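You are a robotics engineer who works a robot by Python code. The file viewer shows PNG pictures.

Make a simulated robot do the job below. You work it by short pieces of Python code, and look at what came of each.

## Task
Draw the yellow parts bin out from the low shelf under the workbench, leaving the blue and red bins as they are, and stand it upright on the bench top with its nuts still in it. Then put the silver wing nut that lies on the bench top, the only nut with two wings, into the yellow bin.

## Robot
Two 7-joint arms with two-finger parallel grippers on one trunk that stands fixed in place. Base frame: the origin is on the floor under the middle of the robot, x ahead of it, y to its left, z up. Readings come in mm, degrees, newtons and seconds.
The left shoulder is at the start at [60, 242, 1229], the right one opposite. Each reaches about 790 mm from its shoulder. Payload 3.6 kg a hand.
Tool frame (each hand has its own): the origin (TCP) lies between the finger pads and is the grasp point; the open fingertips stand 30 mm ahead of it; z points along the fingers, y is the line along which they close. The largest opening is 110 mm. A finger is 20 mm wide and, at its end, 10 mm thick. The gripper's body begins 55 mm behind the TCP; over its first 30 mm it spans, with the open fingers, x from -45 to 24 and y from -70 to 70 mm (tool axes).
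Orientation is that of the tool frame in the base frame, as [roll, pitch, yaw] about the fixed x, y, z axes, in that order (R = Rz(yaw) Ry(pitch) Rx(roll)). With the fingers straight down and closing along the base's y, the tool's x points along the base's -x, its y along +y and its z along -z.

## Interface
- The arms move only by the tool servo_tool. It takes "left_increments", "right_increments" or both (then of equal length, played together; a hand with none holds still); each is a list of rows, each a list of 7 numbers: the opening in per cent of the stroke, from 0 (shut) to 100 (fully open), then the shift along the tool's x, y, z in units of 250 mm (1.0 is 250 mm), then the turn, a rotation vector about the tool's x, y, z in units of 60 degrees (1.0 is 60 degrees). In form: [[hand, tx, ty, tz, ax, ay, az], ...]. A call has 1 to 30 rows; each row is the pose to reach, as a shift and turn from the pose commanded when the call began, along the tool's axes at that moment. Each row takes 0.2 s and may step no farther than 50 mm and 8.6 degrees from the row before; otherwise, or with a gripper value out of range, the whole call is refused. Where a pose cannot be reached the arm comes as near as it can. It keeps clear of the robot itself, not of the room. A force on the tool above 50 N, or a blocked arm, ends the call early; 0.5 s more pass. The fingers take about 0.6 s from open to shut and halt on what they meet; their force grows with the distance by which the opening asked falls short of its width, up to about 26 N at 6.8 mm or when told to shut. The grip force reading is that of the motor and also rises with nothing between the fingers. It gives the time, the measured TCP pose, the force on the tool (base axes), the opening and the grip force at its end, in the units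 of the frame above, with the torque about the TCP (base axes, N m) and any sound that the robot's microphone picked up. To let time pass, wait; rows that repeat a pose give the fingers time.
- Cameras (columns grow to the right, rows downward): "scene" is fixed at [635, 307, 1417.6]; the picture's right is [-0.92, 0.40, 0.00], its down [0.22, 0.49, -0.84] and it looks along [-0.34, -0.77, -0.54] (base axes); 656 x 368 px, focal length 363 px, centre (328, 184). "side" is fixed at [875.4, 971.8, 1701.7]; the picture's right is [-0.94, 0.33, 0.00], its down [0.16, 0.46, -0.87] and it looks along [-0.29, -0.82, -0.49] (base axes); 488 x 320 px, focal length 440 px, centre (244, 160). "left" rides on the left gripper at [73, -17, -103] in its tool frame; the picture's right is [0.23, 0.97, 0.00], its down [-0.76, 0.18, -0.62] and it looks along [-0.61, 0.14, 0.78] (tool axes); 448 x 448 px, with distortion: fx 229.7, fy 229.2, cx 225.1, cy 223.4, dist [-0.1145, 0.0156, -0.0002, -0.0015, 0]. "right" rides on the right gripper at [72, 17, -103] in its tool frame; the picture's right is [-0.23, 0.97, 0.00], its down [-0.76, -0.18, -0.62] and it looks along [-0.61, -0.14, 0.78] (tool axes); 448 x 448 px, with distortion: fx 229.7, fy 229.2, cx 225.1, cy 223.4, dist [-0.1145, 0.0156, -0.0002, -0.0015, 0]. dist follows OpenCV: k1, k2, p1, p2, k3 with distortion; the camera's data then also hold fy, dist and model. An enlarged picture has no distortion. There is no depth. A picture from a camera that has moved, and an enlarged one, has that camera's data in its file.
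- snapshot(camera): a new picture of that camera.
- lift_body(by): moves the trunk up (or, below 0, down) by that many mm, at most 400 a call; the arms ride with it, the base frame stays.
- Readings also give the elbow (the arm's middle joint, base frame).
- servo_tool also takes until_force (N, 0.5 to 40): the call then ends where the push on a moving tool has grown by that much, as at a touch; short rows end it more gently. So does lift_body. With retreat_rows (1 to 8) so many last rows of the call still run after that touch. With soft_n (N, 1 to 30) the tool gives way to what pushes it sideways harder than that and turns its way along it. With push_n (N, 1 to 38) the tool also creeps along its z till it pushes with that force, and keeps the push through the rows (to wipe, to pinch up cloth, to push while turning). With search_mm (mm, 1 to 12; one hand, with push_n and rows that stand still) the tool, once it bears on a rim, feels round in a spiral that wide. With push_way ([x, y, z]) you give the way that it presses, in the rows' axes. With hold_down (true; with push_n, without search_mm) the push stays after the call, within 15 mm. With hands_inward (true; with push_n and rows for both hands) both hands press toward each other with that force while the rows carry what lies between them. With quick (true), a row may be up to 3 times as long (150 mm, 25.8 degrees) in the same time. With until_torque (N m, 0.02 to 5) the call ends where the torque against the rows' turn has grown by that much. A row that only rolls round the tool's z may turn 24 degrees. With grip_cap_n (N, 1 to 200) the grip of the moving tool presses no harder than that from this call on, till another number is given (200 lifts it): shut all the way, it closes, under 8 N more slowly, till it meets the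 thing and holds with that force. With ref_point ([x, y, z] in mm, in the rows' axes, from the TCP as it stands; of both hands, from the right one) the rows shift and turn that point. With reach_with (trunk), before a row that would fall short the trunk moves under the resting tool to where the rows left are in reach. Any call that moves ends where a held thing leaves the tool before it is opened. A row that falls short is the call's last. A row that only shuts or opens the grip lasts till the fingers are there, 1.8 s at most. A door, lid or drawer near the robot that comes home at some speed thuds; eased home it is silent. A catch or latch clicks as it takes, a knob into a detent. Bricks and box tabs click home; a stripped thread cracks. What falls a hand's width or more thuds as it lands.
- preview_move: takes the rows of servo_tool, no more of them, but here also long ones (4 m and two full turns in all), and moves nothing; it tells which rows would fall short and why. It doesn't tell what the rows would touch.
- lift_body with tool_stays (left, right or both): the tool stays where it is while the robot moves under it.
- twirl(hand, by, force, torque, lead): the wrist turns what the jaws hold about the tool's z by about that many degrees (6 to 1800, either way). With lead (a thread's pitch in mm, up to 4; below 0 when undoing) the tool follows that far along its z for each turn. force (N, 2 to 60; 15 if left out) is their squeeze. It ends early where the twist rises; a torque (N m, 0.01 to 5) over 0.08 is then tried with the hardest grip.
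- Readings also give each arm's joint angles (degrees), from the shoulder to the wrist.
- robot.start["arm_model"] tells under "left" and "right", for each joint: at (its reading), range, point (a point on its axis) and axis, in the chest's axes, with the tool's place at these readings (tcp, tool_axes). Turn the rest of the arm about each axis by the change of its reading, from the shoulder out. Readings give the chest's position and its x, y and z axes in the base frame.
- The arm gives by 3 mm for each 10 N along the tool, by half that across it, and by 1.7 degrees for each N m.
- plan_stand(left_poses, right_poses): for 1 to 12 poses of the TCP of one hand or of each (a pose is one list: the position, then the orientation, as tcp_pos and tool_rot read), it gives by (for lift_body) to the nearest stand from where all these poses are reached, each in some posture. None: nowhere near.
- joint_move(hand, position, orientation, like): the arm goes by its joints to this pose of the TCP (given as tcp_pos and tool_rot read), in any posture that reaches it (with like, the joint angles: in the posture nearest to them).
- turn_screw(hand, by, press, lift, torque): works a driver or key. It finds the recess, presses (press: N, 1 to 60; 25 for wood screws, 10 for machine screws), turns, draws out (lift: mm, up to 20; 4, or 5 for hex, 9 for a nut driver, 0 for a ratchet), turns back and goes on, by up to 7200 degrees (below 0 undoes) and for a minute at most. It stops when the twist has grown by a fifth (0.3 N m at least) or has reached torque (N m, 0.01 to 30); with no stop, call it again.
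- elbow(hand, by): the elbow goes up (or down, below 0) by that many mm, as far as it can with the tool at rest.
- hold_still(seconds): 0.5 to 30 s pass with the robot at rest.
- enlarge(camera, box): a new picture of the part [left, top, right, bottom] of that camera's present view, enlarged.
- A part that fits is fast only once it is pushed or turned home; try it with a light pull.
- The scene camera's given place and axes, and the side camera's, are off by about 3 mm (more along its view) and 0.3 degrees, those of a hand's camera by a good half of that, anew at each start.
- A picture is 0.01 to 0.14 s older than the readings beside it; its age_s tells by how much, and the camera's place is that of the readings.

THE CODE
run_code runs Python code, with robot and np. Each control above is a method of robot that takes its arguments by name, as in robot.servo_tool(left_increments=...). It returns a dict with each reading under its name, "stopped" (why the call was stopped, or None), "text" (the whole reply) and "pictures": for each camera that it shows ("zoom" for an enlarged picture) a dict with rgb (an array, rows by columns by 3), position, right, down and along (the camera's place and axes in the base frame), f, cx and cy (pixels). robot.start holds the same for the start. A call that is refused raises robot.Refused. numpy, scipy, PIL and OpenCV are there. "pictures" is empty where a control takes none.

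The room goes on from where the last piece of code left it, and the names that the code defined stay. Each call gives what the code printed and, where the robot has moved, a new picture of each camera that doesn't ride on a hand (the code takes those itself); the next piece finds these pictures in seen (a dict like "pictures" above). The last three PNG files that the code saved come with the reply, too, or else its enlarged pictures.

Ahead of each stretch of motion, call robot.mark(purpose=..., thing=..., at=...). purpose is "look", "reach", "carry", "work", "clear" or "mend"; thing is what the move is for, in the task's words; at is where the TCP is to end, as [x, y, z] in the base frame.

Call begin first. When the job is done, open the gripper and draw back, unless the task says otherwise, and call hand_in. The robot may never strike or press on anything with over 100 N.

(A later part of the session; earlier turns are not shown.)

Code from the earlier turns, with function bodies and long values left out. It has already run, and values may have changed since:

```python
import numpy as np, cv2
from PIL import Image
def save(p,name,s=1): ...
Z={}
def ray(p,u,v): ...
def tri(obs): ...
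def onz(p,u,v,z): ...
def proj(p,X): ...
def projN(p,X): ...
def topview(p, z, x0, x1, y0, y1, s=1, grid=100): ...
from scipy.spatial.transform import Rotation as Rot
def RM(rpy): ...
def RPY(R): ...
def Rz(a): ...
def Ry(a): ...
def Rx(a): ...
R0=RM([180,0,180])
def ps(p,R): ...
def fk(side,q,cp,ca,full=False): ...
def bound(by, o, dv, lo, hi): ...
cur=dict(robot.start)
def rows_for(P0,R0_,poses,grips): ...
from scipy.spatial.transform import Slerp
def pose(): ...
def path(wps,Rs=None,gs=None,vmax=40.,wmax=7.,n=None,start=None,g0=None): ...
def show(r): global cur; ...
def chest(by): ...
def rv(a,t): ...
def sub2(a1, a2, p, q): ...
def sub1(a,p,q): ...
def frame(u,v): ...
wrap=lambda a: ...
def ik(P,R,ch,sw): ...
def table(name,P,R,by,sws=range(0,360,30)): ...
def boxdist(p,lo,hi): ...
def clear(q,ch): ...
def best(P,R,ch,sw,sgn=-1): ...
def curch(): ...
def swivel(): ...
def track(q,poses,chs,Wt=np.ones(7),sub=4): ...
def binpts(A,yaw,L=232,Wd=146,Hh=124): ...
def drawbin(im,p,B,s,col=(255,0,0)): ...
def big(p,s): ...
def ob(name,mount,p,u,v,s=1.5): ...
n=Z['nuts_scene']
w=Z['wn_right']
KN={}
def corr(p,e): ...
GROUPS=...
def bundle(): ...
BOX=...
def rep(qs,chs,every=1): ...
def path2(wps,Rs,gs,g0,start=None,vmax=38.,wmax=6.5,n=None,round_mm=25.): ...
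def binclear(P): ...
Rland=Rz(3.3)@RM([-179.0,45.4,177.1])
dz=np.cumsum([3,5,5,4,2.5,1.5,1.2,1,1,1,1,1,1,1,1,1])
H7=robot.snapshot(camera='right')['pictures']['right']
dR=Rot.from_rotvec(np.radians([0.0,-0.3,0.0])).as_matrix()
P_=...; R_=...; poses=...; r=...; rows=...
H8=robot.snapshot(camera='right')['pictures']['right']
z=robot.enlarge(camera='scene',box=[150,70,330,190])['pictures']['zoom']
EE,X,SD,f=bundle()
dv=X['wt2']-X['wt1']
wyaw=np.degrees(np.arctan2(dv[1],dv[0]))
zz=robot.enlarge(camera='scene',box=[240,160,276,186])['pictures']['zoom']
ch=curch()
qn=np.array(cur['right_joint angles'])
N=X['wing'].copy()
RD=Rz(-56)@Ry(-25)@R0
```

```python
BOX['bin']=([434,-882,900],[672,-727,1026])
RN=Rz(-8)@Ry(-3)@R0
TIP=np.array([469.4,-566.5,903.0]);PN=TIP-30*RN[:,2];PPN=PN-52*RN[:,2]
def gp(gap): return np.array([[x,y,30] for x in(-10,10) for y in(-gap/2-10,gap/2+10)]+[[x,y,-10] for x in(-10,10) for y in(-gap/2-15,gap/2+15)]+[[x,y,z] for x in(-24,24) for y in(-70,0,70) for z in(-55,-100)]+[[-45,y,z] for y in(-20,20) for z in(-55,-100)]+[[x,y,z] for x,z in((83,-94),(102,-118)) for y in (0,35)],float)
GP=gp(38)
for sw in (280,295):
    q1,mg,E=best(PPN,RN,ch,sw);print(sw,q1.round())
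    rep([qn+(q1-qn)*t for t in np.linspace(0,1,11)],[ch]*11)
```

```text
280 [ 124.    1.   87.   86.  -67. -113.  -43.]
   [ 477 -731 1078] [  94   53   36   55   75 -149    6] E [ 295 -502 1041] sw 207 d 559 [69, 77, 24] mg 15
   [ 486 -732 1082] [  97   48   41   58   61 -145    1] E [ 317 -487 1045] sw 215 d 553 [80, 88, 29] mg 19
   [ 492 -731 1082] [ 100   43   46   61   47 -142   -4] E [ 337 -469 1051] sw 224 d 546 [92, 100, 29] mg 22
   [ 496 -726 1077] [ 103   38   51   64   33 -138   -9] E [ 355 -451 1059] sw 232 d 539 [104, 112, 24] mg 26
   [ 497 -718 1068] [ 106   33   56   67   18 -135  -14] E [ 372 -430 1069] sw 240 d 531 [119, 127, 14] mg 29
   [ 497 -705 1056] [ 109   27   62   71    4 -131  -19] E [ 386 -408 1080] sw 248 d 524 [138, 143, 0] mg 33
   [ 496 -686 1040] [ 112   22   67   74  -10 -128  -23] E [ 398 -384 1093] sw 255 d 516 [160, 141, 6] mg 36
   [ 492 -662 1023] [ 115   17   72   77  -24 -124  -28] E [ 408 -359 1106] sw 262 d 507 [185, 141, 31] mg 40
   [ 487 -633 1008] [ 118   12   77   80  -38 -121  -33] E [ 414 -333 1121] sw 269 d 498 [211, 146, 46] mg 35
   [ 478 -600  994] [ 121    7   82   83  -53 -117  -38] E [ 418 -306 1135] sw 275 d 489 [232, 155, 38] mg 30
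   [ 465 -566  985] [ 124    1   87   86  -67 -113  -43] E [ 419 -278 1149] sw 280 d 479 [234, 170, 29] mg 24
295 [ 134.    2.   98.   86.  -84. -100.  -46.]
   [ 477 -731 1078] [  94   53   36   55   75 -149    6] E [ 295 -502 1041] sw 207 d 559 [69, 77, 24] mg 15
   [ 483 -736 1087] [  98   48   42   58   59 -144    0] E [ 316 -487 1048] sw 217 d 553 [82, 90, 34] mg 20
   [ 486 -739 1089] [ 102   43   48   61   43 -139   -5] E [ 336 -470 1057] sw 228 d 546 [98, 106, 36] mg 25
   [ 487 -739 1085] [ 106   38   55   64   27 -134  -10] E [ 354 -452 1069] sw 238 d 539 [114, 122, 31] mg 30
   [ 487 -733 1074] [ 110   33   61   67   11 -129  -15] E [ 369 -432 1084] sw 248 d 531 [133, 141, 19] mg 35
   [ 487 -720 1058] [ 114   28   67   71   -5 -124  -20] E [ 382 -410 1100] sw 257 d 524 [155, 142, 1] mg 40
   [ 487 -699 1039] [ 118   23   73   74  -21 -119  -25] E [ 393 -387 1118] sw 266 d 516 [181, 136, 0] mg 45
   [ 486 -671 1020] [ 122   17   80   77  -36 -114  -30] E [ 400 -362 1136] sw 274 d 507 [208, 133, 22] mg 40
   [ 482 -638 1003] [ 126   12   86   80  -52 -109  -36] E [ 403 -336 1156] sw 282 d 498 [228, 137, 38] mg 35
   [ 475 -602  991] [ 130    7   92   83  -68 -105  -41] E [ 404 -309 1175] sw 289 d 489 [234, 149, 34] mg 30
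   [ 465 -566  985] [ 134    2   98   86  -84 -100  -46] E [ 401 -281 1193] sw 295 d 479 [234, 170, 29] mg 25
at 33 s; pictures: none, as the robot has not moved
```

```python
for up,sw in ((100,285),(115,285),(115,295)):
    PPN=PN-up*RN[:,2]
    q1,mg,E=best(PPN,RN,ch,sw);print(up,sw,q1.round())
    rep([qn+(q1-qn)*t for t in np.linspace(0,1,11)],[ch]*11)
    _,pp=path2([PN],[RN],[34],34,start=(PPN,RN),vmax=25);rep(track(q1,pp,[ch]*len(pp)),[ch]*len(pp),10)
```

```text
100 285 [ 131.    2.   87.   82.  -73. -116.  -39.]
   [ 477 -731 1078] [  94   53   36   55   75 -149    6] E [ 295 -502 1041] sw 207 d 559 [69, 77, 24] mg 15
   [ 485 -733 1083] [  98   48   41   58   60 -145    1] E [ 317 -487 1047] sw 216 d 553 [82, 90, 30] mg 19
   [ 490 -732 1085] [ 101   43   46   61   46 -142   -3] E [ 336 -470 1056] sw 225 d 548 [97, 105, 32] mg 22
   [ 493 -727 1083] [ 105   38   51   63   31 -139   -8] E [ 354 -451 1068] sw 234 d 542 [112, 120, 29] mg 25
   [ 494 -718 1077] [ 109   33   57   66   16 -135  -12] E [ 370 -431 1081] sw 243 d 535 [131, 139, 22] mg 29
   [ 494 -703 1069] [ 112   28   62   69    1 -132  -17] E [ 384 -409 1097] sw 251 d 529 [153, 155, 12] mg 32
   [ 492 -683 1059] [ 116   23   67   71  -14 -129  -21] E [ 394 -386 1114] sw 259 d 522 [178, 160, 15] mg 35
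   [ 489 -658 1048] [ 120   17   72   74  -28 -125  -26] E [ 401 -361 1132] sw 266 d 515 [205, 164, 35] mg 39
   [ 484 -629 1040] [ 124   12   77   77  -43 -122  -30] E [ 406 -335 1150] sw 273 d 507 [227, 173, 65] mg 35
   [ 475 -597 1034] [ 127    7   82   79  -58 -119  -34] E [ 406 -309 1168] sw 279 d 499 [234, 187, 77] mg 30
   [ 463 -566 1033] [ 131    2   87   82  -73 -116  -39] E [ 404 -281 1186] sw 285 d 491 [234, 205, 77] mg 25
rows 6 max step 20.5
   [ 463 -566 1024] [ 130    2   88   83  -72 -115  -40] E [ 407 -280 1181] sw 284 d 489 [234, 198, 68] mg 25
   [ 468 -566  933] [ 120    1   92   88  -67 -106  -48] E [ 425 -277 1126] sw 281 d 471 [234, 139, 0] mg 24
115 285 [ 132.    2.   86.   80.  -73. -118.  -37.]
   [ 477 -731 1078] [  94   53   36   55   75 -149    6] E [ 295 -502 1041] sw 207 d 559 [69, 77, 24] mg 15
   [ 485 -732 1083] [  98   48   41   58   61 -146    1] E [ 317 -487 1048] sw 216 d 554 [82, 90, 30] mg 18
   [ 490 -731 1085] [ 102   43   46   60   46 -142   -3] E [ 336 -470 1057] sw 225 d 548 [98, 106, 32] mg 22
   [ 492 -726 1084] [ 105   38   51   63   31 -139   -7] E [ 354 -451 1069] sw 234 d 543 [114, 122, 30] mg 25
   [ 494 -716 1079] [ 109   33   56   65   16 -136  -11] E [ 370 -431 1084] sw 243 d 537 [133, 141, 24] mg 28
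   [ 494 -701 1072] [ 113   28   61   68    1 -133  -16] E [ 383 -410 1100] sw 251 d 531 [156, 159, 16] mg 31
   [ 492 -681 1064] [ 117   23   66   70  -13 -130  -20] E [ 393 -386 1118] sw 259 d 524 [181, 165, 18] mg 34
   [ 489 -656 1056] [ 121   18   71   73  -28 -127  -24] E [ 400 -362 1136] sw 266 d 518 [208, 172, 38] mg 37
   [ 483 -627 1050] [ 125   12   76   75  -43 -124  -28] E [ 403 -336 1155] sw 273 d 511 [228, 182, 67] mg 35
   [ 474 -596 1047] [ 129    7   81   78  -58 -121  -33] E [ 404 -310 1174] sw 279 d 504 [234, 197, 90] mg 30
   [ 462 -565 1048] [ 132    2   86   80  -73 -118  -37] E [ 401 -283 1193] sw 285 d 496 [234, 217, 92] mg 25
rows 7 max step 20.2
   [ 462 -566 1040] [ 131    2   87   81  -72 -117  -38] E [ 403 -282 1188] sw 285 d 494 [234, 211, 85] mg 25
   [ 468 -566  933] [ 119    1   91   88  -66 -107  -47] E [ 426 -277 1123] sw 280 d 471 [234, 139, 0] mg 24
115 295 [ 139.    2.   94.   80.  -85. -109.  -39.]
   [ 477 -731 1078] [  94   53   36   55   75 -149    6] E [ 295 -502 1041] sw 207 d 559 [69, 77, 24] mg 15
   [ 483 -735 1086] [  98   48   42   58   59 -145    1] E [ 316 -487 1049] sw 217 d 554 [84, 92, 33] mg 19
   [ 486 -736 1089] [ 103   43   48   60   43 -141   -3] E [ 336 -470 1061] sw 228 d 548 [102, 110, 35] mg 23
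   [ 487 -733 1088] [ 107   38   53   63   27 -137   -8] E [ 353 -452 1076] sw 238 d 543 [120, 128, 33] mg 27
   [ 488 -724 1082] [ 112   33   59   65   11 -133  -12] E [ 368 -432 1093] sw 248 d 537 [142, 150, 25] mg 31
   [ 488 -709 1073] [ 116   28   65   68   -5 -129  -16] E [ 380 -410 1112] sw 257 d 531 [167, 158, 15] mg 35
   [ 488 -688 1063] [ 121   23   71   70  -21 -125  -21] E [ 388 -387 1133] sw 266 d 524 [194, 161, 13] mg 39
   [ 486 -660 1053] [ 125   18   77   73  -37 -121  -25] E [ 393 -363 1154] sw 274 d 518 [218, 166, 34] mg 41
   [ 481 -629 1047] [ 130   13   82   75  -53 -117  -30] E [ 395 -337 1176] sw 282 d 511 [232, 176, 66] mg 36
   [ 473 -597 1044] [ 134    7   88   78  -69 -113  -34] E [ 392 -310 1198] sw 289 d 504 [234, 193, 87] mg 30
   [ 462 -565 1048] [ 139    2   94   80  -85 -109  -39] E [ 386 -283 1219] sw 295 d 496 [234, 217, 92] mg 25
rows 7 max step 20.2
   [ 462 -566 1040] [ 138    2   94   81  -84 -108  -40] E [ 389 -282 1215] sw 295 d 494 [234, 211, 85] mg 25
   [ 468 -566  933] [126   2  99  88 -78 -97 -50] E [ 416 -280 1156] sw 290 d 471 [234, 139, 0] mg 25
at 33 s; pictures: none, as the robot has not moved
```

```python
PPN=PN-55*RN[:,2]
P_,R_=pose()
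for Rm,mid in ((Rz(-4)@Ry(-18)@R0,[485,-660,1085]),(Rz(-4)@Ry(-30)@R0,[490,-660,1085])):
    rows,poses=path2([mid,[468,-575,1050],PPN],[Rm,RN,RN],[34]*3,34,vmax=22,wmax=4)
    qs=track(qn,poses,[ch]*len(poses),sub=8);rep(qs,[ch]*len(qs))
    print(robot.preview_move(right_increments=rows)['text'])
```

```text
rows 18 max step 20.1
   [ 476 -730 1078] [  94   53   36   56   76 -150    7] E [ 296 -501 1041] sw 207 d 558 [69, 77, 23] mg 14
   [ 476 -726 1078] [  95   52   36   56   76 -153    9] E [ 300 -499 1042] sw 207 d 557 [72, 80, 23] mg 11
   [ 477 -718 1079] [  96   51   35   57   77 -159   15] E [ 308 -493 1046] sw 208 d 555 [77, 85, 24] mg 5
   [ 479 -709 1080] [  99   48   36   58   78 -169   22] E [ 321 -484 1053] sw 212 d 554 [88, 96, 24] mg -5
   [ 480 -699 1081] [ 105   42   42   58   73 -181   28] E [ 342 -464 1070] sw 224 d 553 [112, 120, 24] mg -17
   [ 481 -689 1081] [ 109   38   46   59   64 -186   28] E [ 356 -448 1085] sw 231 d 552 [129, 137, 26] mg -22
   [ 482 -679 1081] [ 111   34   48   59   57 -188   29] E [ 366 -434 1095] sw 236 d 551 [143, 151, 31] mg -24
   [ 482 -667 1081] [ 113   31   50   60   51 -190   29] E [ 374 -421 1103] sw 240 d 550 [154, 162, 38] mg -26
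   [ 482 -655 1079] [ 114   28   53   61   44 -192   30] E [ 383 -407 1109] sw 243 d 547 [165, 173, 48] mg -28
   [ 480 -640 1075] [ 115   24   55   63   38 -194   30] E [ 392 -389 1112] sw 246 d 541 [175, 183, 61] mg -30
   [ 477 -622 1069] [ 115   20   58   67   33 -196   30] E [ 402 -369 1113] sw 249 d 532 [185, 193, 76] mg -32
   [ 474 -604 1061] [ 114   16   60   71   28 -198   30] E [ 411 -350 1110] sw 250 d 522 [193, 200, 93] mg -34
   [ 470 -588 1049] [ 113   12   61   75   25 -199   30] E [ 418 -332 1103] sw 251 d 511 [197, 202, 94] mg -35
   [ 468 -576 1033] [ 110   10   62   79   25 -200   29] E [ 424 -320 1089] sw 250 d 500 [195, 195, 77] mg -36
   [ 466 -570 1014] [ 107    9   62   82   26 -200   29] E [ 427 -313 1072] sw 248 d 491 [187, 183, 59] mg -36
   [ 466 -568  999] [ 104    8   62   84   28 -200   28] E [ 428 -310 1057] sw 247 d 484 [180, 171, 43] mg -36
   [ 465 -566  990] [ 103    8   62   85   29 -200   28] E [ 428 -308 1050] sw 246 d 481 [176, 164, 35] mg -36
   [ 465 -566  988] [ 102    7   62   86   29 -199   28] E [ 428 -307 1047] sw 245 d 480 [175, 162, 32] mg -35
every row is in reach
rows 17 max step 20.0
   [ 476 -729 1078] [  94   53   36   56   76 -151    7] E [ 297 -501 1040] sw 207 d 557 [69, 77, 24] mg 13
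   [ 478 -721 1078] [  94   51   37   58   77 -155   12] E [ 305 -495 1040] sw 208 d 553 [71, 79, 24] mg 9
   [ 481 -707 1080] [  96   47   38   61   80 -167   21] E [ 321 -483 1042] sw 212 d 547 [80, 88, 25] mg -3
   [ 483 -691 1081] [ 104   38   47   64   72 -184   28] E [ 354 -451 1066] sw 229 d 540 [111, 119, 26] mg -20
   [ 485 -675 1081] [ 108   33   51   66   62 -188   28] E [ 372 -428 1082] sw 237 d 535 [132, 140, 33] mg -24
   [ 486 -661 1080] [ 111   28   53   68   55 -191   28] E [ 383 -410 1092] sw 242 d 530 [148, 156, 43] mg -27
   [ 485 -648 1078] [ 112   25   55   70   49 -193   28] E [ 392 -395 1098] sw 245 d 526 [160, 168, 54] mg -29
   [ 483 -636 1074] [ 113   22   57   71   44 -195   29] E [ 398 -381 1103] sw 247 d 522 [170, 178, 65] mg -31
   [ 480 -624 1070] [ 113   19   58   72   39 -196   29] E [ 404 -368 1105] sw 248 d 519 [179, 187, 75] mg -32
   [ 478 -612 1065] [ 114   17   59   74   35 -197   29] E [ 409 -356 1107] sw 250 d 515 [187, 195, 85] mg -33
   [ 475 -600 1059] [ 114   15   60   75   31 -199   30] E [ 414 -344 1106] sw 251 d 512 [193, 199, 96] mg -35
   [ 471 -588 1050] [ 113   12   61   77   28 -200   30] E [ 418 -332 1103] sw 251 d 507 [198, 202, 94] mg -36
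   [ 468 -577 1035] [ 111   10   62   79   26 -201   30] E [ 423 -320 1092] sw 250 d 500 [197, 197, 79] mg -37
   [ 467 -571 1016] [ 108    8   62   82   27 -201   30] E [ 427 -313 1075] sw 249 d 491 [190, 185, 60] mg -37
   [ 466 -568  999] [ 105    8   63   84   29 -201   29] E [ 428 -309 1060] sw 247 d 484 [182, 172, 44] mg -37
   [ 465 -566  991] [ 103    7   63   85   30 -201   29] E [ 428 -307 1051] sw 246 d 481 [178, 165, 35] mg -37
   [ 465 -566  988] [ 103    7   63   86   30 -201   29] E [ 428 -307 1049] sw 246 d 480 [177, 163, 32] mg -37
every row is in reach
at 33 s; pictures: scene, side
```

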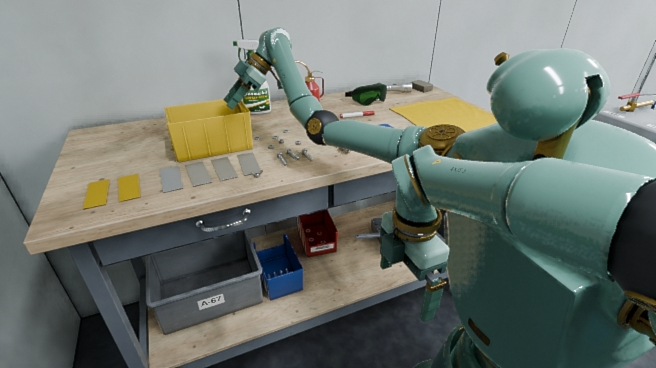

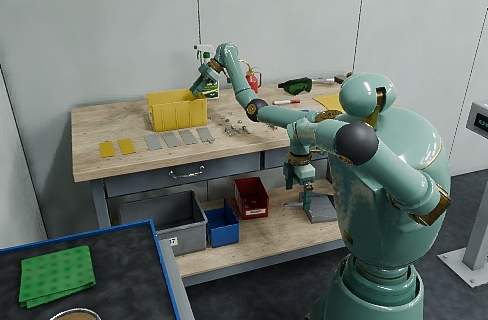

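```python
rows,poses=path2([[490,-660,1086],[468,-572,1048],PPN],[Rz(-4)@Ry(-30)@R0,Rz(-7)@Ry(-8)@R0,RN],[32,30,30],34,vmax=26,wmax=4.5)
t=robot.preview_move(right_increments=rows)['text'];print(t)
if 'every row' in t:
    robot.mark(purpose='reach',thing='silver wing nut',at=[float(v) for v in PPN])
    r=robot.servo_tool(right_increments=rows);show(r);print(swivel(),PPN,RPY(RN))
    H9=robot.snapshot(camera='right')['pictures']['right'];save(H9,'h.png',2)
    u,v=proj(H9,N);Z['wn2']=robot.enlarge(camera='right',box=[int(u-55),int(v-45),int(u+55),int(v+65)])['pictures']['zoom'];save(Z['wn2'],'z.png',2)
    Z['wn3']=robot.enlarge(camera='scene',box=[215,120,300,190])['pictures']['zoom'];save(Z['wn3'],'z2.png',2)
```

```text
rows 14 max step 22.7
every row is in reach
stopped None
time_s 36.7
right_tcp_pos [466.2, -566.0, 988.0]
right_tool_rot [-179.9, 3.3, 171.8]
right_force [0.5, 0.4, -0.4]
right_torque [0.03, 0.03, 0.01]
right_finger_gap 33.1
right_gripper_force 0.0
right_joint angles [85.0, 80.4, -43.1, 85.4, 143.0, -147.4, 69.8]
right_elbow [192.0, -543.7, 1057.7]
left_tcp_pos [347.6, -26.5, 972.3]
left_force [-1.2, 0.6, 0.0]
chest position [98.5, 0.1, 1066.3]
trunk travel left (down, up) [-174.0, 589.0]
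right joints allow a turn about the tool's z of [110.0, -250.0]
(113, 481, array([ 117., -241., 1061.])) [ 464.99473676 -565.88088063  987.88351045] [180.   3. 172.]
at 37 s; pictures: scene, side, h.png, z.png, z2.png
```

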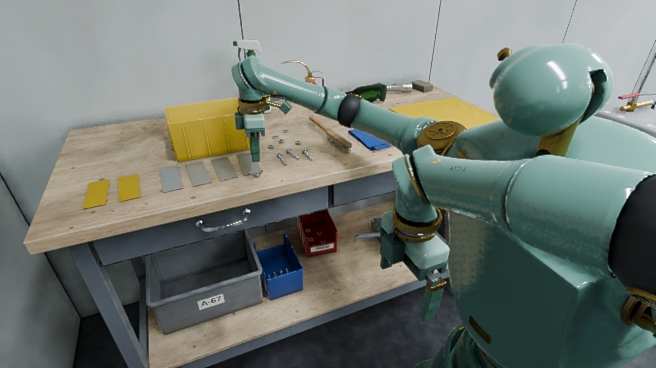

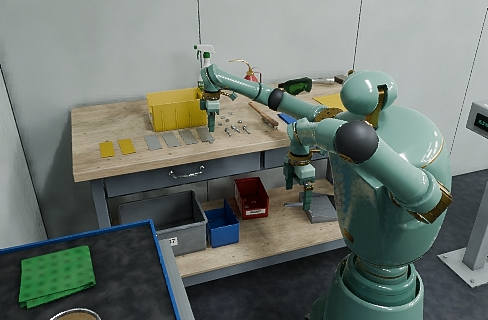

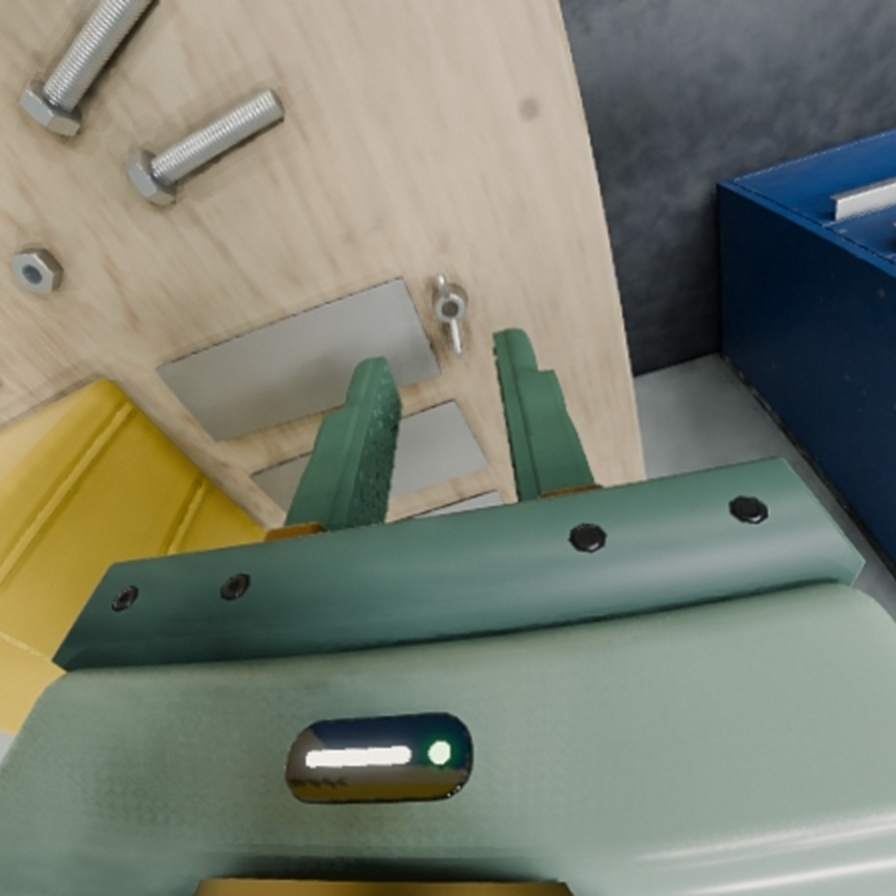

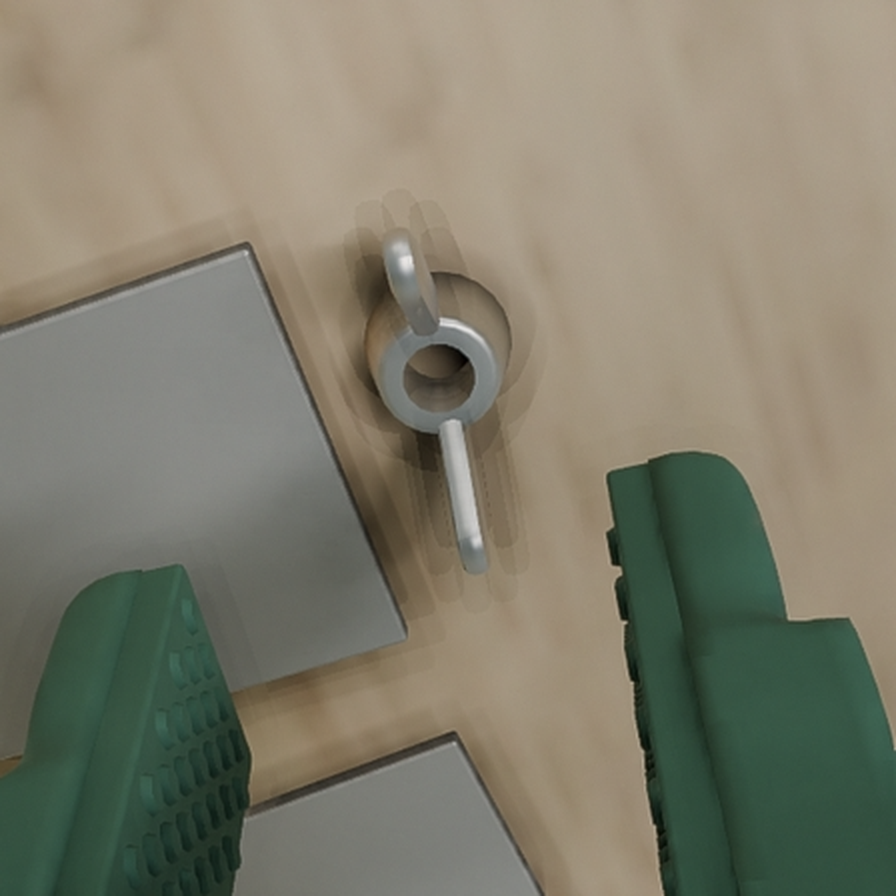

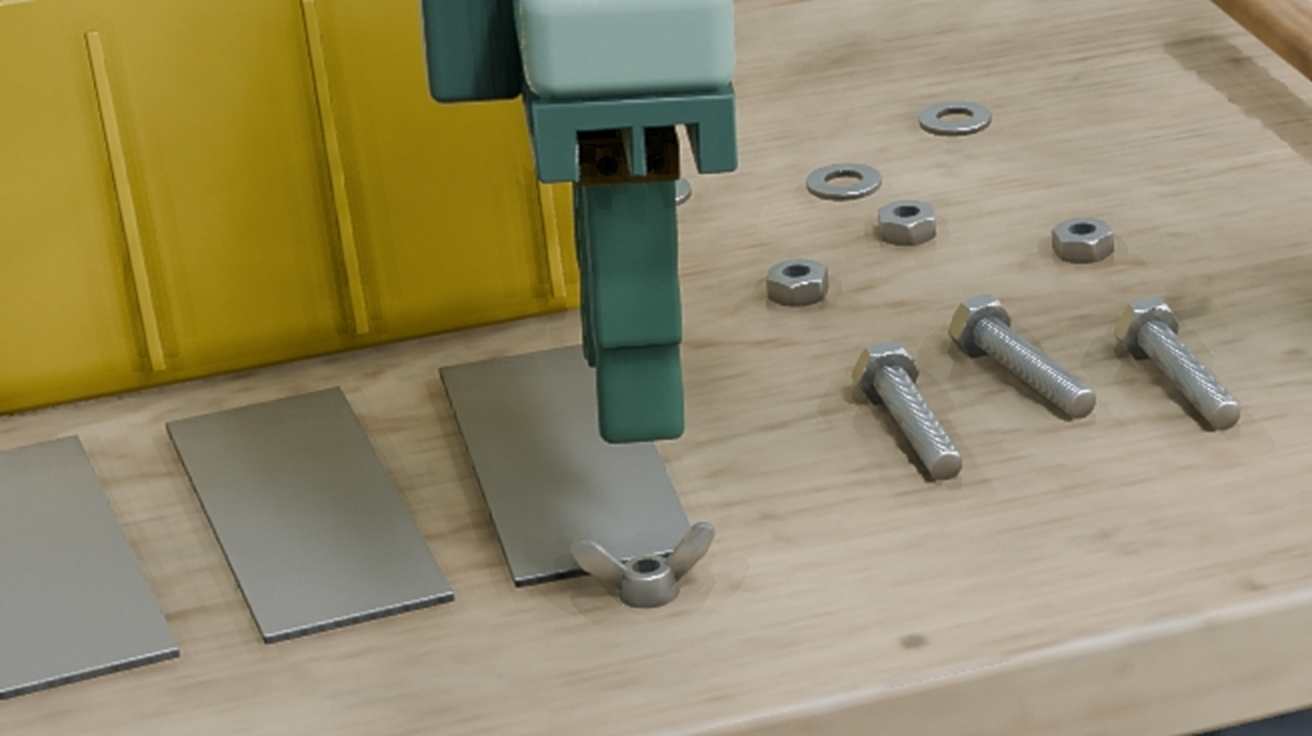

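```python
w2=Z['wn2'];w3=Z['wn3']
ob('wing','right',w2,439/2,377/2,1);ob('wing','scene',w3,647/2,566/2,1)
ob('p0','right',w2,247/2,249/2,1);ob('p1','right',w2,406/2,636/2,1);ob('p2','right',w2,454/2,739/2,1)
ob('p1','scene',w3,517/2,581/2,1);ob('p2','scene',w3,452/2,595/2,1);ob('p3','scene',w3,267/2,636/2,1);ob('p4','scene',w3,440/2,368/2,1)
ob('p5','right',H9,156/2,369/2,0.6);ob('p4','right',H9,217/2,441/2,0.6)
ob('wt1','right',w2,398/2,250/2,3);ob('wt2','right',w2,474/2,556/2,3)
P_,R_=pose();g=cur['right_finger_gap']/2
for k,(t_,uv) in enumerate((((10,-g,30),(181,565)),((10,g,30),(608,473)),((-10,-g,30),(250,755)))):
    KN[f'ft{k}']=P_+R_@t_;ob(f'ft{k}','right',w2,uv[0]/2,uv[1]/2,3)
    print(proj(corr(w2,EE['right']),KN[f'ft{k}'])*2,uv)
for k,(t_,uv) in enumerate((((-10,g+10,30),(601,443)),((10,g+10,30),(684,437)))):
    KN[f'fs{k}']=P_+R_@t_;ob(f'fs{k}','scene',w3,uv[0]/2,uv[1]/2,2.5)
    print(proj(corr(w3,EE['scene']),KN[f'fs{k}'])*2,uv)
EE,X,SD,f=bundle();print('rms',np.sqrt(np.mean(f.fun**2)))
for k in EE: print(k,EE[k].round(2))
for k in ('wing','wt1','wt2','p0','p1','p3','p6'): print(k,X[k].round(1),SD[k].round(1))
dv=X['wt2']-X['wt1'];print(np.degrees(np.arctan2(dv[1],dv[0])))
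b1=robot.enlarge(camera='scene',box=[150,30,520,240])['pictures']['zoom']
Image.fromarray(np.vstack([big(Z['bench0'],1.6),big(b1,1.6)])).save('o.png')
ch=curch();qn=np.array(cur['right_joint angles'])
_,pp=path2([PN],[RN],[30],30,vmax=15);rep(track(qn,pp,[ch]*len(pp)),[ch]*len(pp),2)
```

```text
[217.47763076 569.21119571] (181, 565)
[617.13279314 483.66011643] (608, 473)
[285.32478739 767.78332001] (250, 755)
[601.81608404 447.65576105] (601, 443)
[682.43280463 441.40955834] (684, 437)
rms 0.5060648734212269
scene [ 0.59 -1.21 -4.37  0.41 -0.05  0.05]
side [ 0.06 -0.41 -0.    0.1   0.03 -0.  ]
left [ 0.23  0.28  1.82 -0.03 -0.01  0.04]
right [ 3.23 -0.28  0.59 -0.1   0.12 -0.06]
wing [ 470.  -563.9  908.9] [0.4 0.6 0.7]
wt1 [ 454.5 -562.   916.1] [0.9 0.8 1.1]
wt2 [ 486.4 -566.5  917. ] [1.  0.8 1.4]
p0 [ 452.5 -578.2  902.5] [0.4 0.6 0.7]
p1 [ 501.9 -580.5  902.6] [0.5 0.6 0.7]
p3 [ 567.4 -577.7  902.8] [0.5 0.7 0.7]
p6 [ 524.4 -709.9  902.4] [0.7 0.8 0.7]
-8.054439870887297
rows 6 max step 11.3
   [ 466 -566  983] [  84   80  -43   85  142 -146   69] E [ 192 -546 1054] sw 112 d 481 [53, 61, 27] mg 18
   [ 467 -566  960] [  78   81  -41   87  136 -138   63] E [ 186 -547 1050] sw 109 d 477 [49, 57, 5] mg 26
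   [ 468 -566  938] [  74   82  -41   87  132 -130   58] E [ 180 -548 1047] sw 105 d 474 [47, 55, 0] mg 32
   [ 468 -566  933] [  73   83  -41   88  131 -129   57] E [ 179 -548 1047] sw 105 d 474 [46, 54, 0] mg 33
at 37 s; pictures: o.png
```

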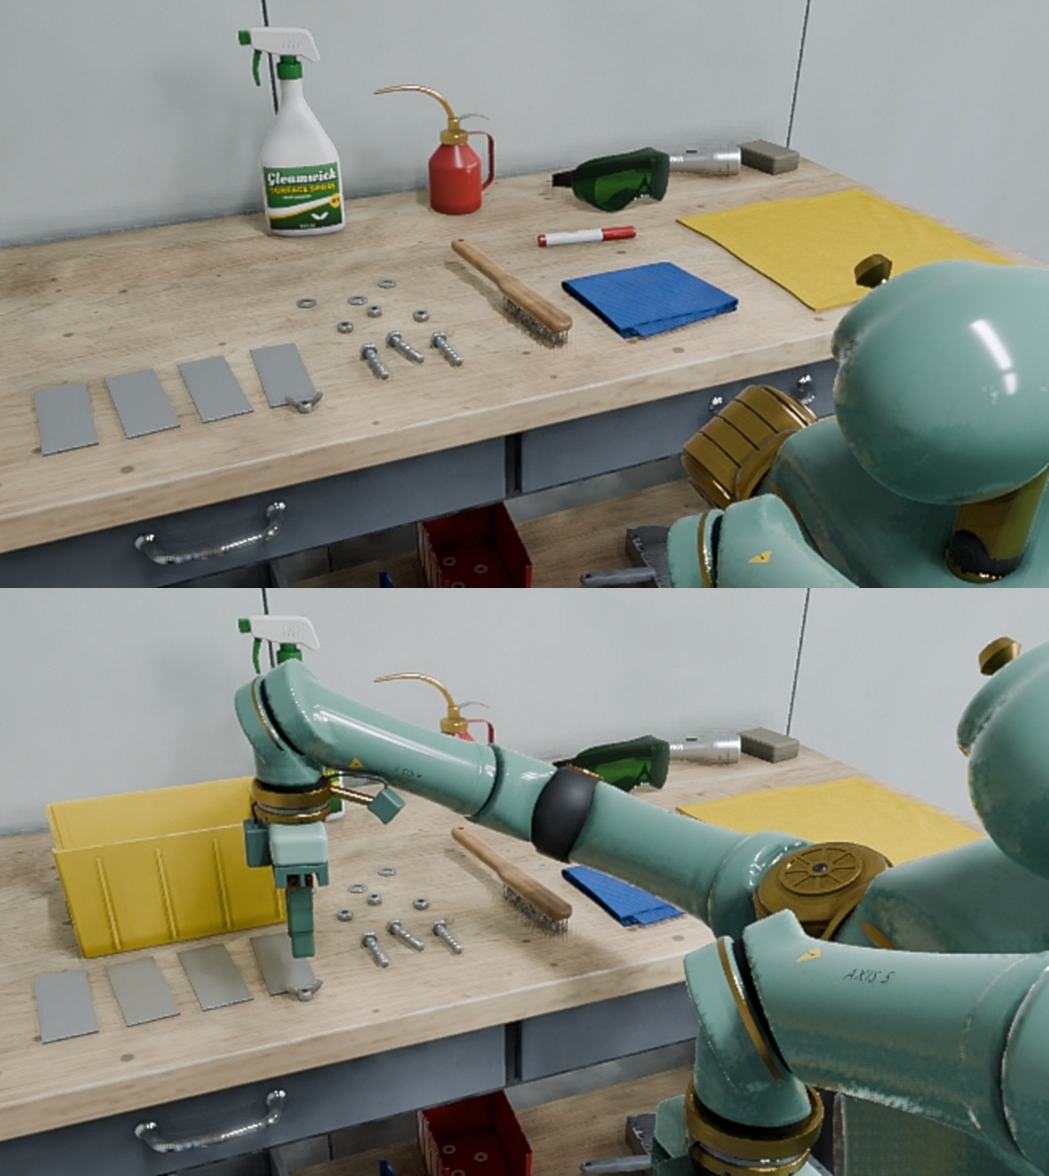

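```python
P_,R_=pose()
RN=Rz(-8)@Ry(-1.5)@R0
TIP=np.array([470.,-564.3,903.8]);PN=TIP-30*RN[:,2]
fr=np.array([0.07,0.25,0.48,0.68,0.82,0.91,0.96,0.985,1,1])
sl=Slerp([0,1],Rot.from_matrix([R_,RN]))
poses=[(np.r_[P_[:2]+(PN-P_)[:2]*min(f_/0.8,1),P_[2]+(PN-P_)[2]*f_],sl(min(f_/0.8,1)).as_matrix()) for f_ in fr]
rows=rows_for(P_,R_,poses,[30]*len(poses))
robot.mark(purpose='reach',thing='silver wing nut',at=[float(v) for v in PN])
r=robot.servo_tool(right_increments=rows,until_force=4);show(r);print(PN)
Z['wn4']=robot.enlarge(camera='right',box=[165,120,275,230])['pictures']['zoom'];save(Z['wn4'],'z.png',2)
Z['wn5']=robot.enlarge(camera='scene',box=[235,155,280,187])['pictures']['zoom'];save(Z['wn5'],'z2.png',1.5)
```

```text
stopped None
time_s 39.7
right_tcp_pos [468.4, -565.3, 933.9]
right_tool_rot [179.6, 1.2, 171.8]
right_force [0.4, 0.5, -0.9]
right_torque [0.0, 0.0, -0.01]
right_finger_gap 33.1
right_gripper_force 0.1
right_joint angles [74.5, 81.2, -42.0, 86.2, 133.3, -133.1, 59.4]
right_elbow [187.1, -546.1, 1043.0]
left_tcp_pos [347.6, -26.5, 972.3]
left_force [0.2, 0.1, -0.9]
chest position [98.4, 0.1, 1066.3]
trunk travel left (down, up) [-180.0, 583.0]
right joints allow a turn about the tool's z of [110.0, -250.0]
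[ 469.22233412 -564.19070619  933.78971975]
at 40 s; pictures: scene, side, z.png, z2.png
```

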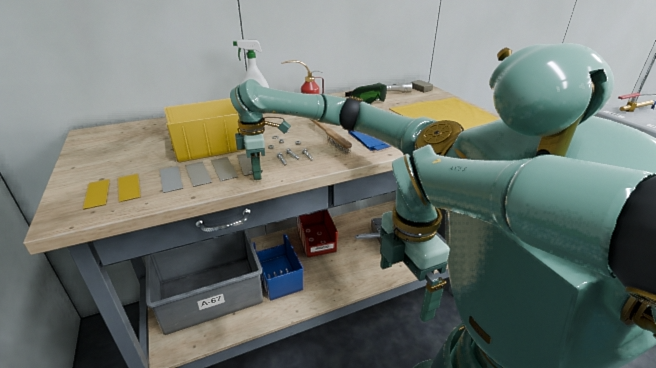

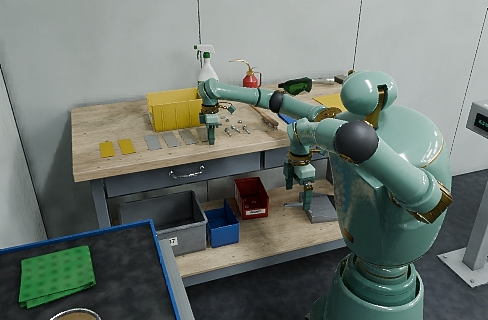

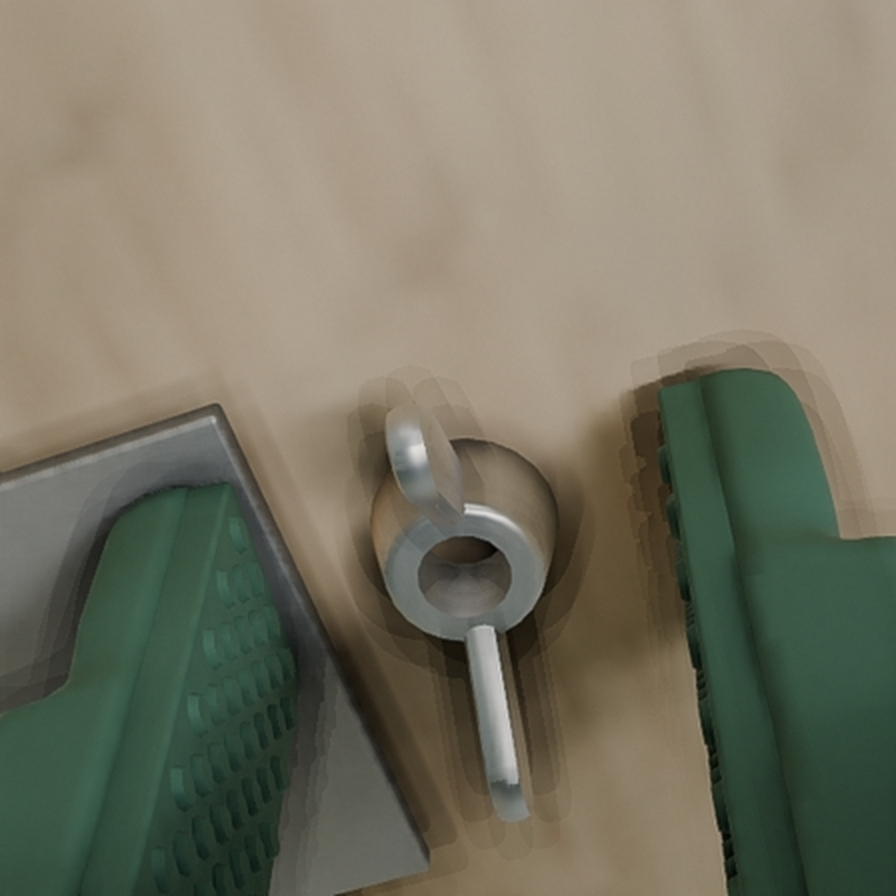

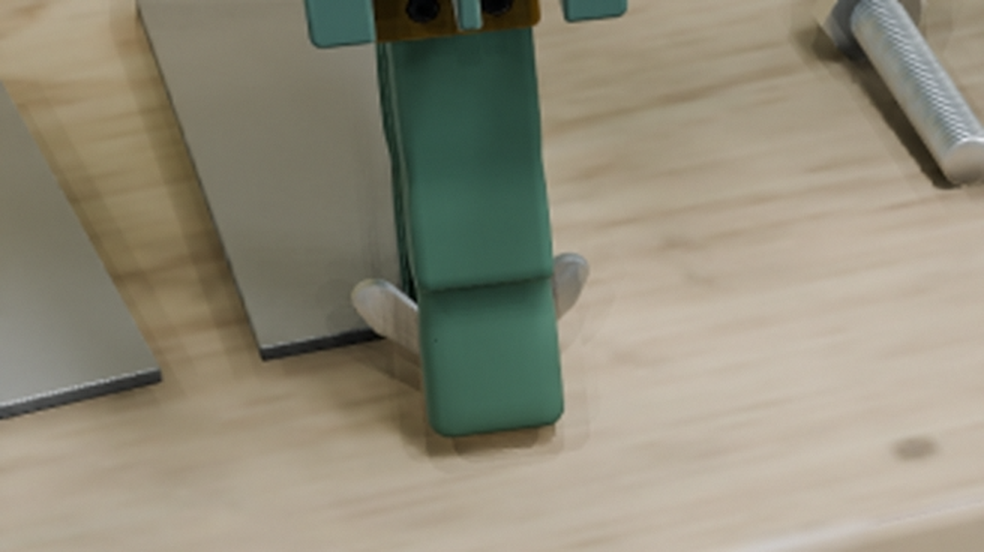

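```python
robot.mark(purpose='reach',thing='silver wing nut',at=[float(v) for v in PN])
r=robot.servo_tool(right_increments=[[0.,0,0,0,0,0,0]]*2);show(r)
Z['wn6']=robot.enlarge(camera='right',box=[165,120,275,230])['pictures']['zoom'];save(Z['wn6'],'z.png',1.5)
pp_=corr(Z['placed'],EE['scene'])
A2=onz(pp_,716/2,256/2,1024);D2=onz(pp_,206/2,328/2,1024);C2_=onz(pp_,191/2,231/2,1024);print(A2,D2,C2_)
yaw2=np.degrees(np.arctan2(*(D2-A2)[[1,0]]));print(yaw2)
im=big(H8,2);drawbin(im,corr(H8,EE['right']),binpts(A2,yaw2,231,145,123),2);Image.fromarray(im).save('o.png')
print(onz(corr(H8,EE['right']),358/2,198/2,912),onz(corr(H8,EE['right']),281/2,218/2,912))
```

```text
stopped None
time_s 40.5
right_tcp_pos [468.0, -565.1, 934.1]
right_tool_rot [179.6, 1.2, 171.8]
right_force [0.3, 0.3, 0.4]
right_torque [0.02, -0.02, 0.03]
right_finger_gap 12.0
right_gripper_force 26.0
right_joint angles [74.5, 81.3, -42.0, 86.2, 133.5, -133.2, 59.5]
right_elbow [186.2, -546.0, 1050.1]
left_tcp_pos [347.6, -26.5, 972.3]
left_force [0.5, 0.3, -0.1]
chest position [98.5, 0.1, 1066.3]
trunk travel left (down, up) [-180.0, 583.0]
left_mean force [-0.05, 0.04, -0.1]
right_mean force [0.06, -0.42, -0.01]
right joints allow a turn about the tool's z of [110.0, -250.0]
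[ 435.4 -735.1 1024. ] [ 669.  -739.8 1024. ] [ 668.9 -875.7 1024. ]
-1.1526277205370192
[ 591.3 -779.4  912. ] [ 590.4 -829.6  912. ]
at 41 s; pictures: scene, side, z.png, o.png
```

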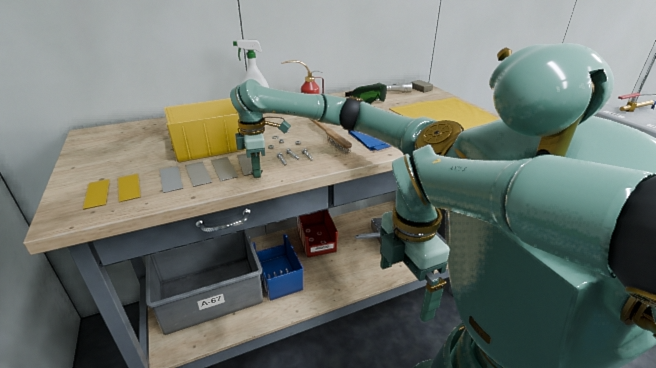

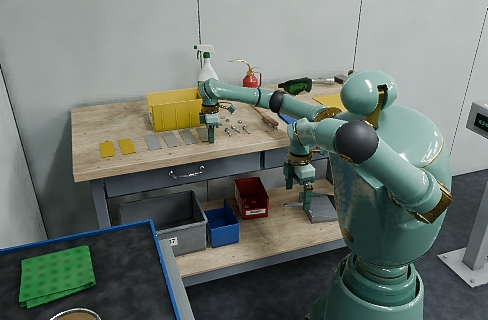

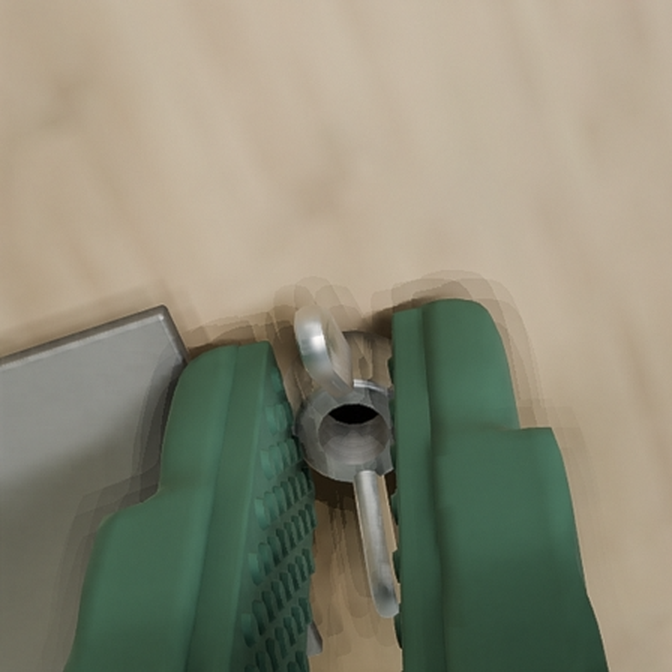

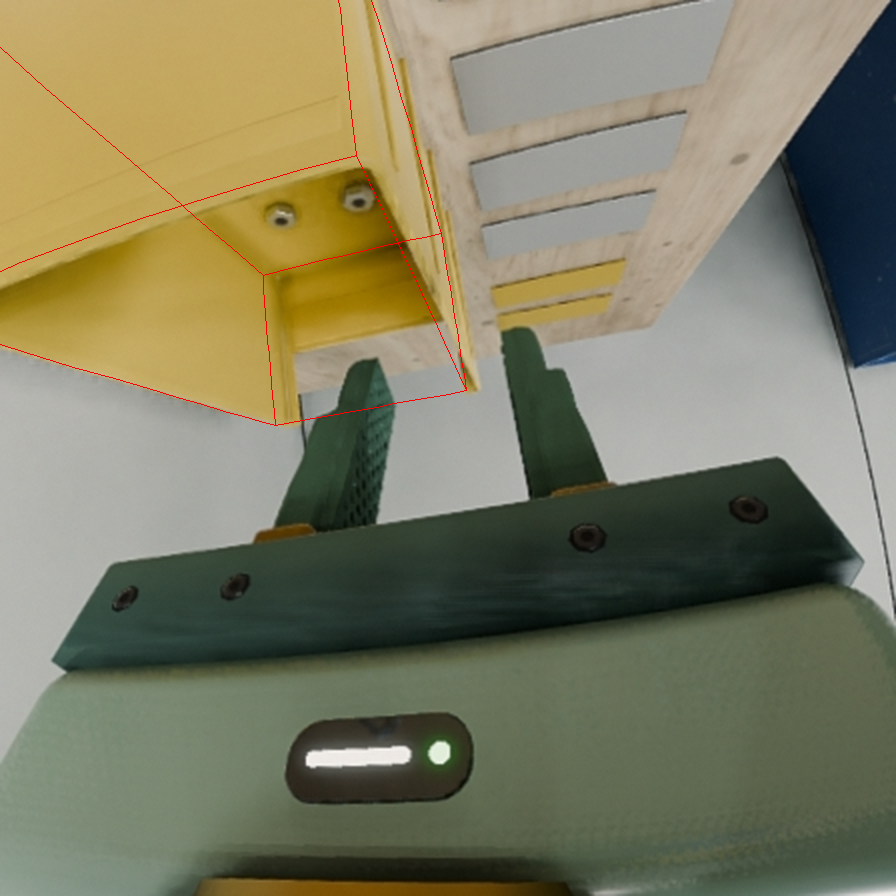

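```python
A2=np.array([437.,-732.5,1025.5]);B2=binpts(A2,0.3,232,145,123)
wp=[]
for i in range(4):
    a_,b_=B2[i],B2[(i+1)%4]
    for t in np.linspace(0,1,int(np.linalg.norm(a_-b_)/4)):
        for dz in (0,4,8,15,25,40,55,70,85): wp.append(a_+(b_-a_)*t-[0,0,dz])
for t in np.linspace(0,1,36):
    for dz in (0,10,20): wp.append(B2[0]+(B2[3]-B2[0])*t+[10,0,-dz])
wp=np.array(wp)
GB=[([-10,-25,0],[10,25,30]),([-13,-33,-55],[13,33,0]),([-19,-7,14],[19,7,34]),([-24,-70,-100],[24,70,-55]),([-45,-30,-100],[-24,30,-55]),([-38,-38,-230],[38,38,-100]),([58,0,-140],[104,36,-92])]
def gclear(P,R):
    L=(wp-P)@R
    return min(boxdist(L,np.array(lo),np.array(hi)).min() for lo,hi in GB)
shn=np.array([117.,-241,1061])
res=[]
for yw in (-30,-45,-56,-70):
  for pit in (18,22,26,30):
    R=Rz(yw)@Ry(-pit)@R0
    for x in range(470,520,8):
      for y in range(-820,-770,8):
        tip=np.array([x,y,955.])
        if np.linalg.norm(tip-220*R[:,2]-shn)>586: continue
        for z in range(948,985,2):
            tip[2]=z;P=tip-30*R[:,2]
            if gclear(P,R)>=8 and gclear(P-15*R[:,2],R)>=8:
                res.append((z,round(np.linalg.norm(tip-220*R[:,2]-shn)),yw,pit,x,y));break
res.sort()
for r_ in res[:25]: print(r_)
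```

```text
(972, 579, -70, 30, 502, -796)
(972, 584, -70, 30, 510, -796)
(972, 585, -70, 30, 502, -804)
(972, 585, -56, 30, 510, -804)
(972, 588, -70, 30, 518, -796)
(974, 586, -45, 30, 518, -796)
(976, 580, -56, 30, 510, -796)
(976, 584, -56, 30, 518, -796)
(978, 582, -45, 30, 510, -796)
(978, 588, -70, 26, 502, -788)
(978, 589, -45, 30, 510, -804)
(984, 590, -56, 26, 510, -788)
at 41 s; pictures: none, as the robot has not moved
```

```python
GB=[([-10,-22,5],[10,22,30]),([-11,-28,-42],[11,28,5]),([-13,-30,-55],[13,30,-42]),([-19,-7,14],[19,7,34]),([-24,-70,-100],[24,70,-55]),([-45,-30,-100],[-24,30,-55]),([-38,-38,-230],[38,38,-100]),([58,0,-140],[104,36,-92])]
res=[]
for yw in (-50,-60,-70):
  for pit in (24,26,28,30):
    R=Rz(yw)@Ry(-pit)@R0
    for x in range(488,520,4):
      for y in range(-806,-780,4):
        tip=np.array([x,y,965.])
        if np.linalg.norm(tip-220*R[:,2]-shn)>586: continue
        for z in range(958,976,1):
            tip[2]=z;P=tip-30*R[:,2]
            if gclear(P,R)>=7:
                res.append((z,round(np.linalg.norm(tip-220*R[:,2]-shn)),yw,pit,x,y));break
res.sort()
for r_ in res[:12]: print(r_)
z_,_,yw,pit,x,y=res[0]
RD=Rz(yw)@Ry(-pit)@R0;PD=np.array([x,y,z_])-30*RD[:,2]
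for up in (0,20,40,60,80,100):
    Pq=PD-up*RD[:,2];print(up,Pq.round(),round(gclear(Pq,RD),1),np.linalg.norm(Pq-190*RD[:,2]-shn).round())
PPD=PD-95*RD[:,2]
P_,R_=pose()
rows,poses=path2([P_+[0,0,45],[470,-610,1060],[468,-690,1092],PPD,PD],[R_,Rz(-25)@Ry(-16)@R0,Rz(-50)@Ry(-26)@R0,RD,RD],[0]*5,0,vmax=28,wmax=5,round_mm=14)
ch=curch();qs=track(cur['right_joint angles'],poses,[ch]*len(poses),sub=8);GP=gp(12);rep(qs,[ch]*len(qs))
print([round(gclear(*p)) for p in poses])
print(robot.preview_move(right_increments=rows)['text'])
```

```text
(968, 586, -70, 26, 500, -790)
(969, 581, -60, 28, 504, -794)
(969, 582, -70, 28, 500, -794)
(969, 583, -50, 28, 508, -794)
(969, 584, -60, 28, 504, -798)
(969, 584, -60, 28, 508, -794)
(969, 585, -70, 28, 504, -794)
(969, 586, -70, 28, 500, -798)
(969, 586, -60, 28, 512, -794)
(969, 586, -50, 28, 512, -794)
(969, 587, -50, 28, 508, -798)
(970, 584, -70, 26, 496, -790)
0 [ 496. -778.  995.] 7.1 586.0
20 [ 493. -769. 1013.] 9.6 581.0
40 [ 490. -761. 1031.] 9.6 577.0
60 [ 487. -753. 1049.] 8.4 574.0
80 [ 484. -745. 1067.] 8.4 571.0
100 [ 481. -736. 1085.] 20.5 569.0
rows 24 max step 25.4
   [ 468 -565  937] [  75   81  -42   86  134 -134   60] E [ 187 -546 1045] sw 106 d 479 [45, 53, 0] mg 30
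   [ 468 -565  944] [  77   81  -42   86  136 -137   62] E [ 189 -546 1046] sw 108 d 480 [46, 54, 0] mg 27
   [ 468 -565  959] [  80   80  -43   85  139 -142   65] E [ 193 -545 1048] sw 110 d 483 [48, 56, 4] mg 22
   [ 468 -569  981] [  85   79  -44   84  142 -148   70] E [ 197 -544 1053] sw 112 d 486 [53, 61, 26] mg 16
   [ 469 -577 1001] [  88   80  -43   83  142 -149   73] E [ 196 -545 1058] sw 115 d 488 [58, 66, 45] mg 15
   [ 469 -587 1018] [  90   80  -42   82  140 -149   75] E [ 194 -545 1061] sw 117 d 490 [61, 69, 62] mg 15
   [ 469 -596 1035] [  92   80  -41   82  138 -149   77] E [ 194 -545 1064] sw 120 d 492 [64, 72, 78] mg 15
   [ 470 -606 1050] [  93   80  -40   81  136 -149   78] E [ 195 -545 1067] sw 122 d 495 [66, 74, 94] mg 15
   [ 470 -618 1061] [  95   79  -39   80  132 -149   80] E [ 196 -545 1068] sw 124 d 499 [68, 76, 87] mg 15
   [ 469 -631 1068] [  95   79  -38   78  129 -148   81] E [ 198 -544 1069] sw 126 d 503 [69, 77, 74] mg 16
   [ 469 -645 1074] [  96   78  -37   76  124 -147   81] E [ 200 -543 1070] sw 128 d 508 [70, 78, 62] mg 17
   [ 469 -659 1079] [  97   78  -36   74  120 -146   82] E [ 204 -542 1071] sw 130 d 513 [71, 79, 52] mg 18
   [ 469 -672 1085] [  97   77  -36   72  115 -145   82] E [ 208 -541 1071] sw 131 d 519 [72, 80, 45] mg 19
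   [ 469 -685 1088] [  98   76  -35   70  110 -144   83] E [ 214 -539 1072] sw 133 d 525 [73, 81, 42] mg 20
   [ 471 -698 1089] [ 100   74  -35   67  105 -144   83] E [ 222 -536 1073] sw 135 d 533 [75, 83, 35] mg 20
   [ 473 -710 1087] [ 101   72  -35   63   99 -142   84] E [ 232 -533 1075] sw 137 d 543 [79, 87, 30] mg 22
   [ 476 -721 1084] [ 103   70  -35   58   93 -141   83] E [ 242 -528 1078] sw 138 d 552 [84, 92, 27] mg 23
   [ 480 -734 1078] [ 105   68  -36   53   87 -137   82] E [ 253 -523 1082] sw 140 d 563 [92, 100, 21] mg 27
   [ 485 -748 1059] [ 104   67  -37   48   81 -130   78] E [ 258 -521 1080] sw 139 d 572 [92, 100, 2] mg 34
   [ 489 -759 1036] [ 102   67  -38   46   78 -123   74] E [ 258 -521 1075] sw 137 d 576 [87, 95, 0] mg 41
   [ 492 -768 1017] [ 101   67  -39   43   76 -118   71] E [ 259 -520 1071] sw 135 d 580 [84, 92, 0] mg 41
   [ 494 -774 1004] [ 100   66  -39   40   75 -114   68] E [ 262 -519 1068] sw 134 d 583 [83, 91, 0] mg 38
   [ 495 -777  997] [ 100   66  -40   39   74 -112   67] E [ 263 -519 1067] sw 134 d 585 [83, 89, 0] mg 37
   [ 496 -778  995] [ 100   66  -40   39   74 -111   66] E [ 264 -518 1067] sw 134 d 586 [83, 87, 0] mg 37
[94, 94, 94, 92, 89, 90, 95, 99, 87, 74, 63, 53, 46, 42, 37, 30, 22, 14, 8, 10, 10, 10, 7, 7]
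every row is in reach
at 41 s; pictures: scene, side
```

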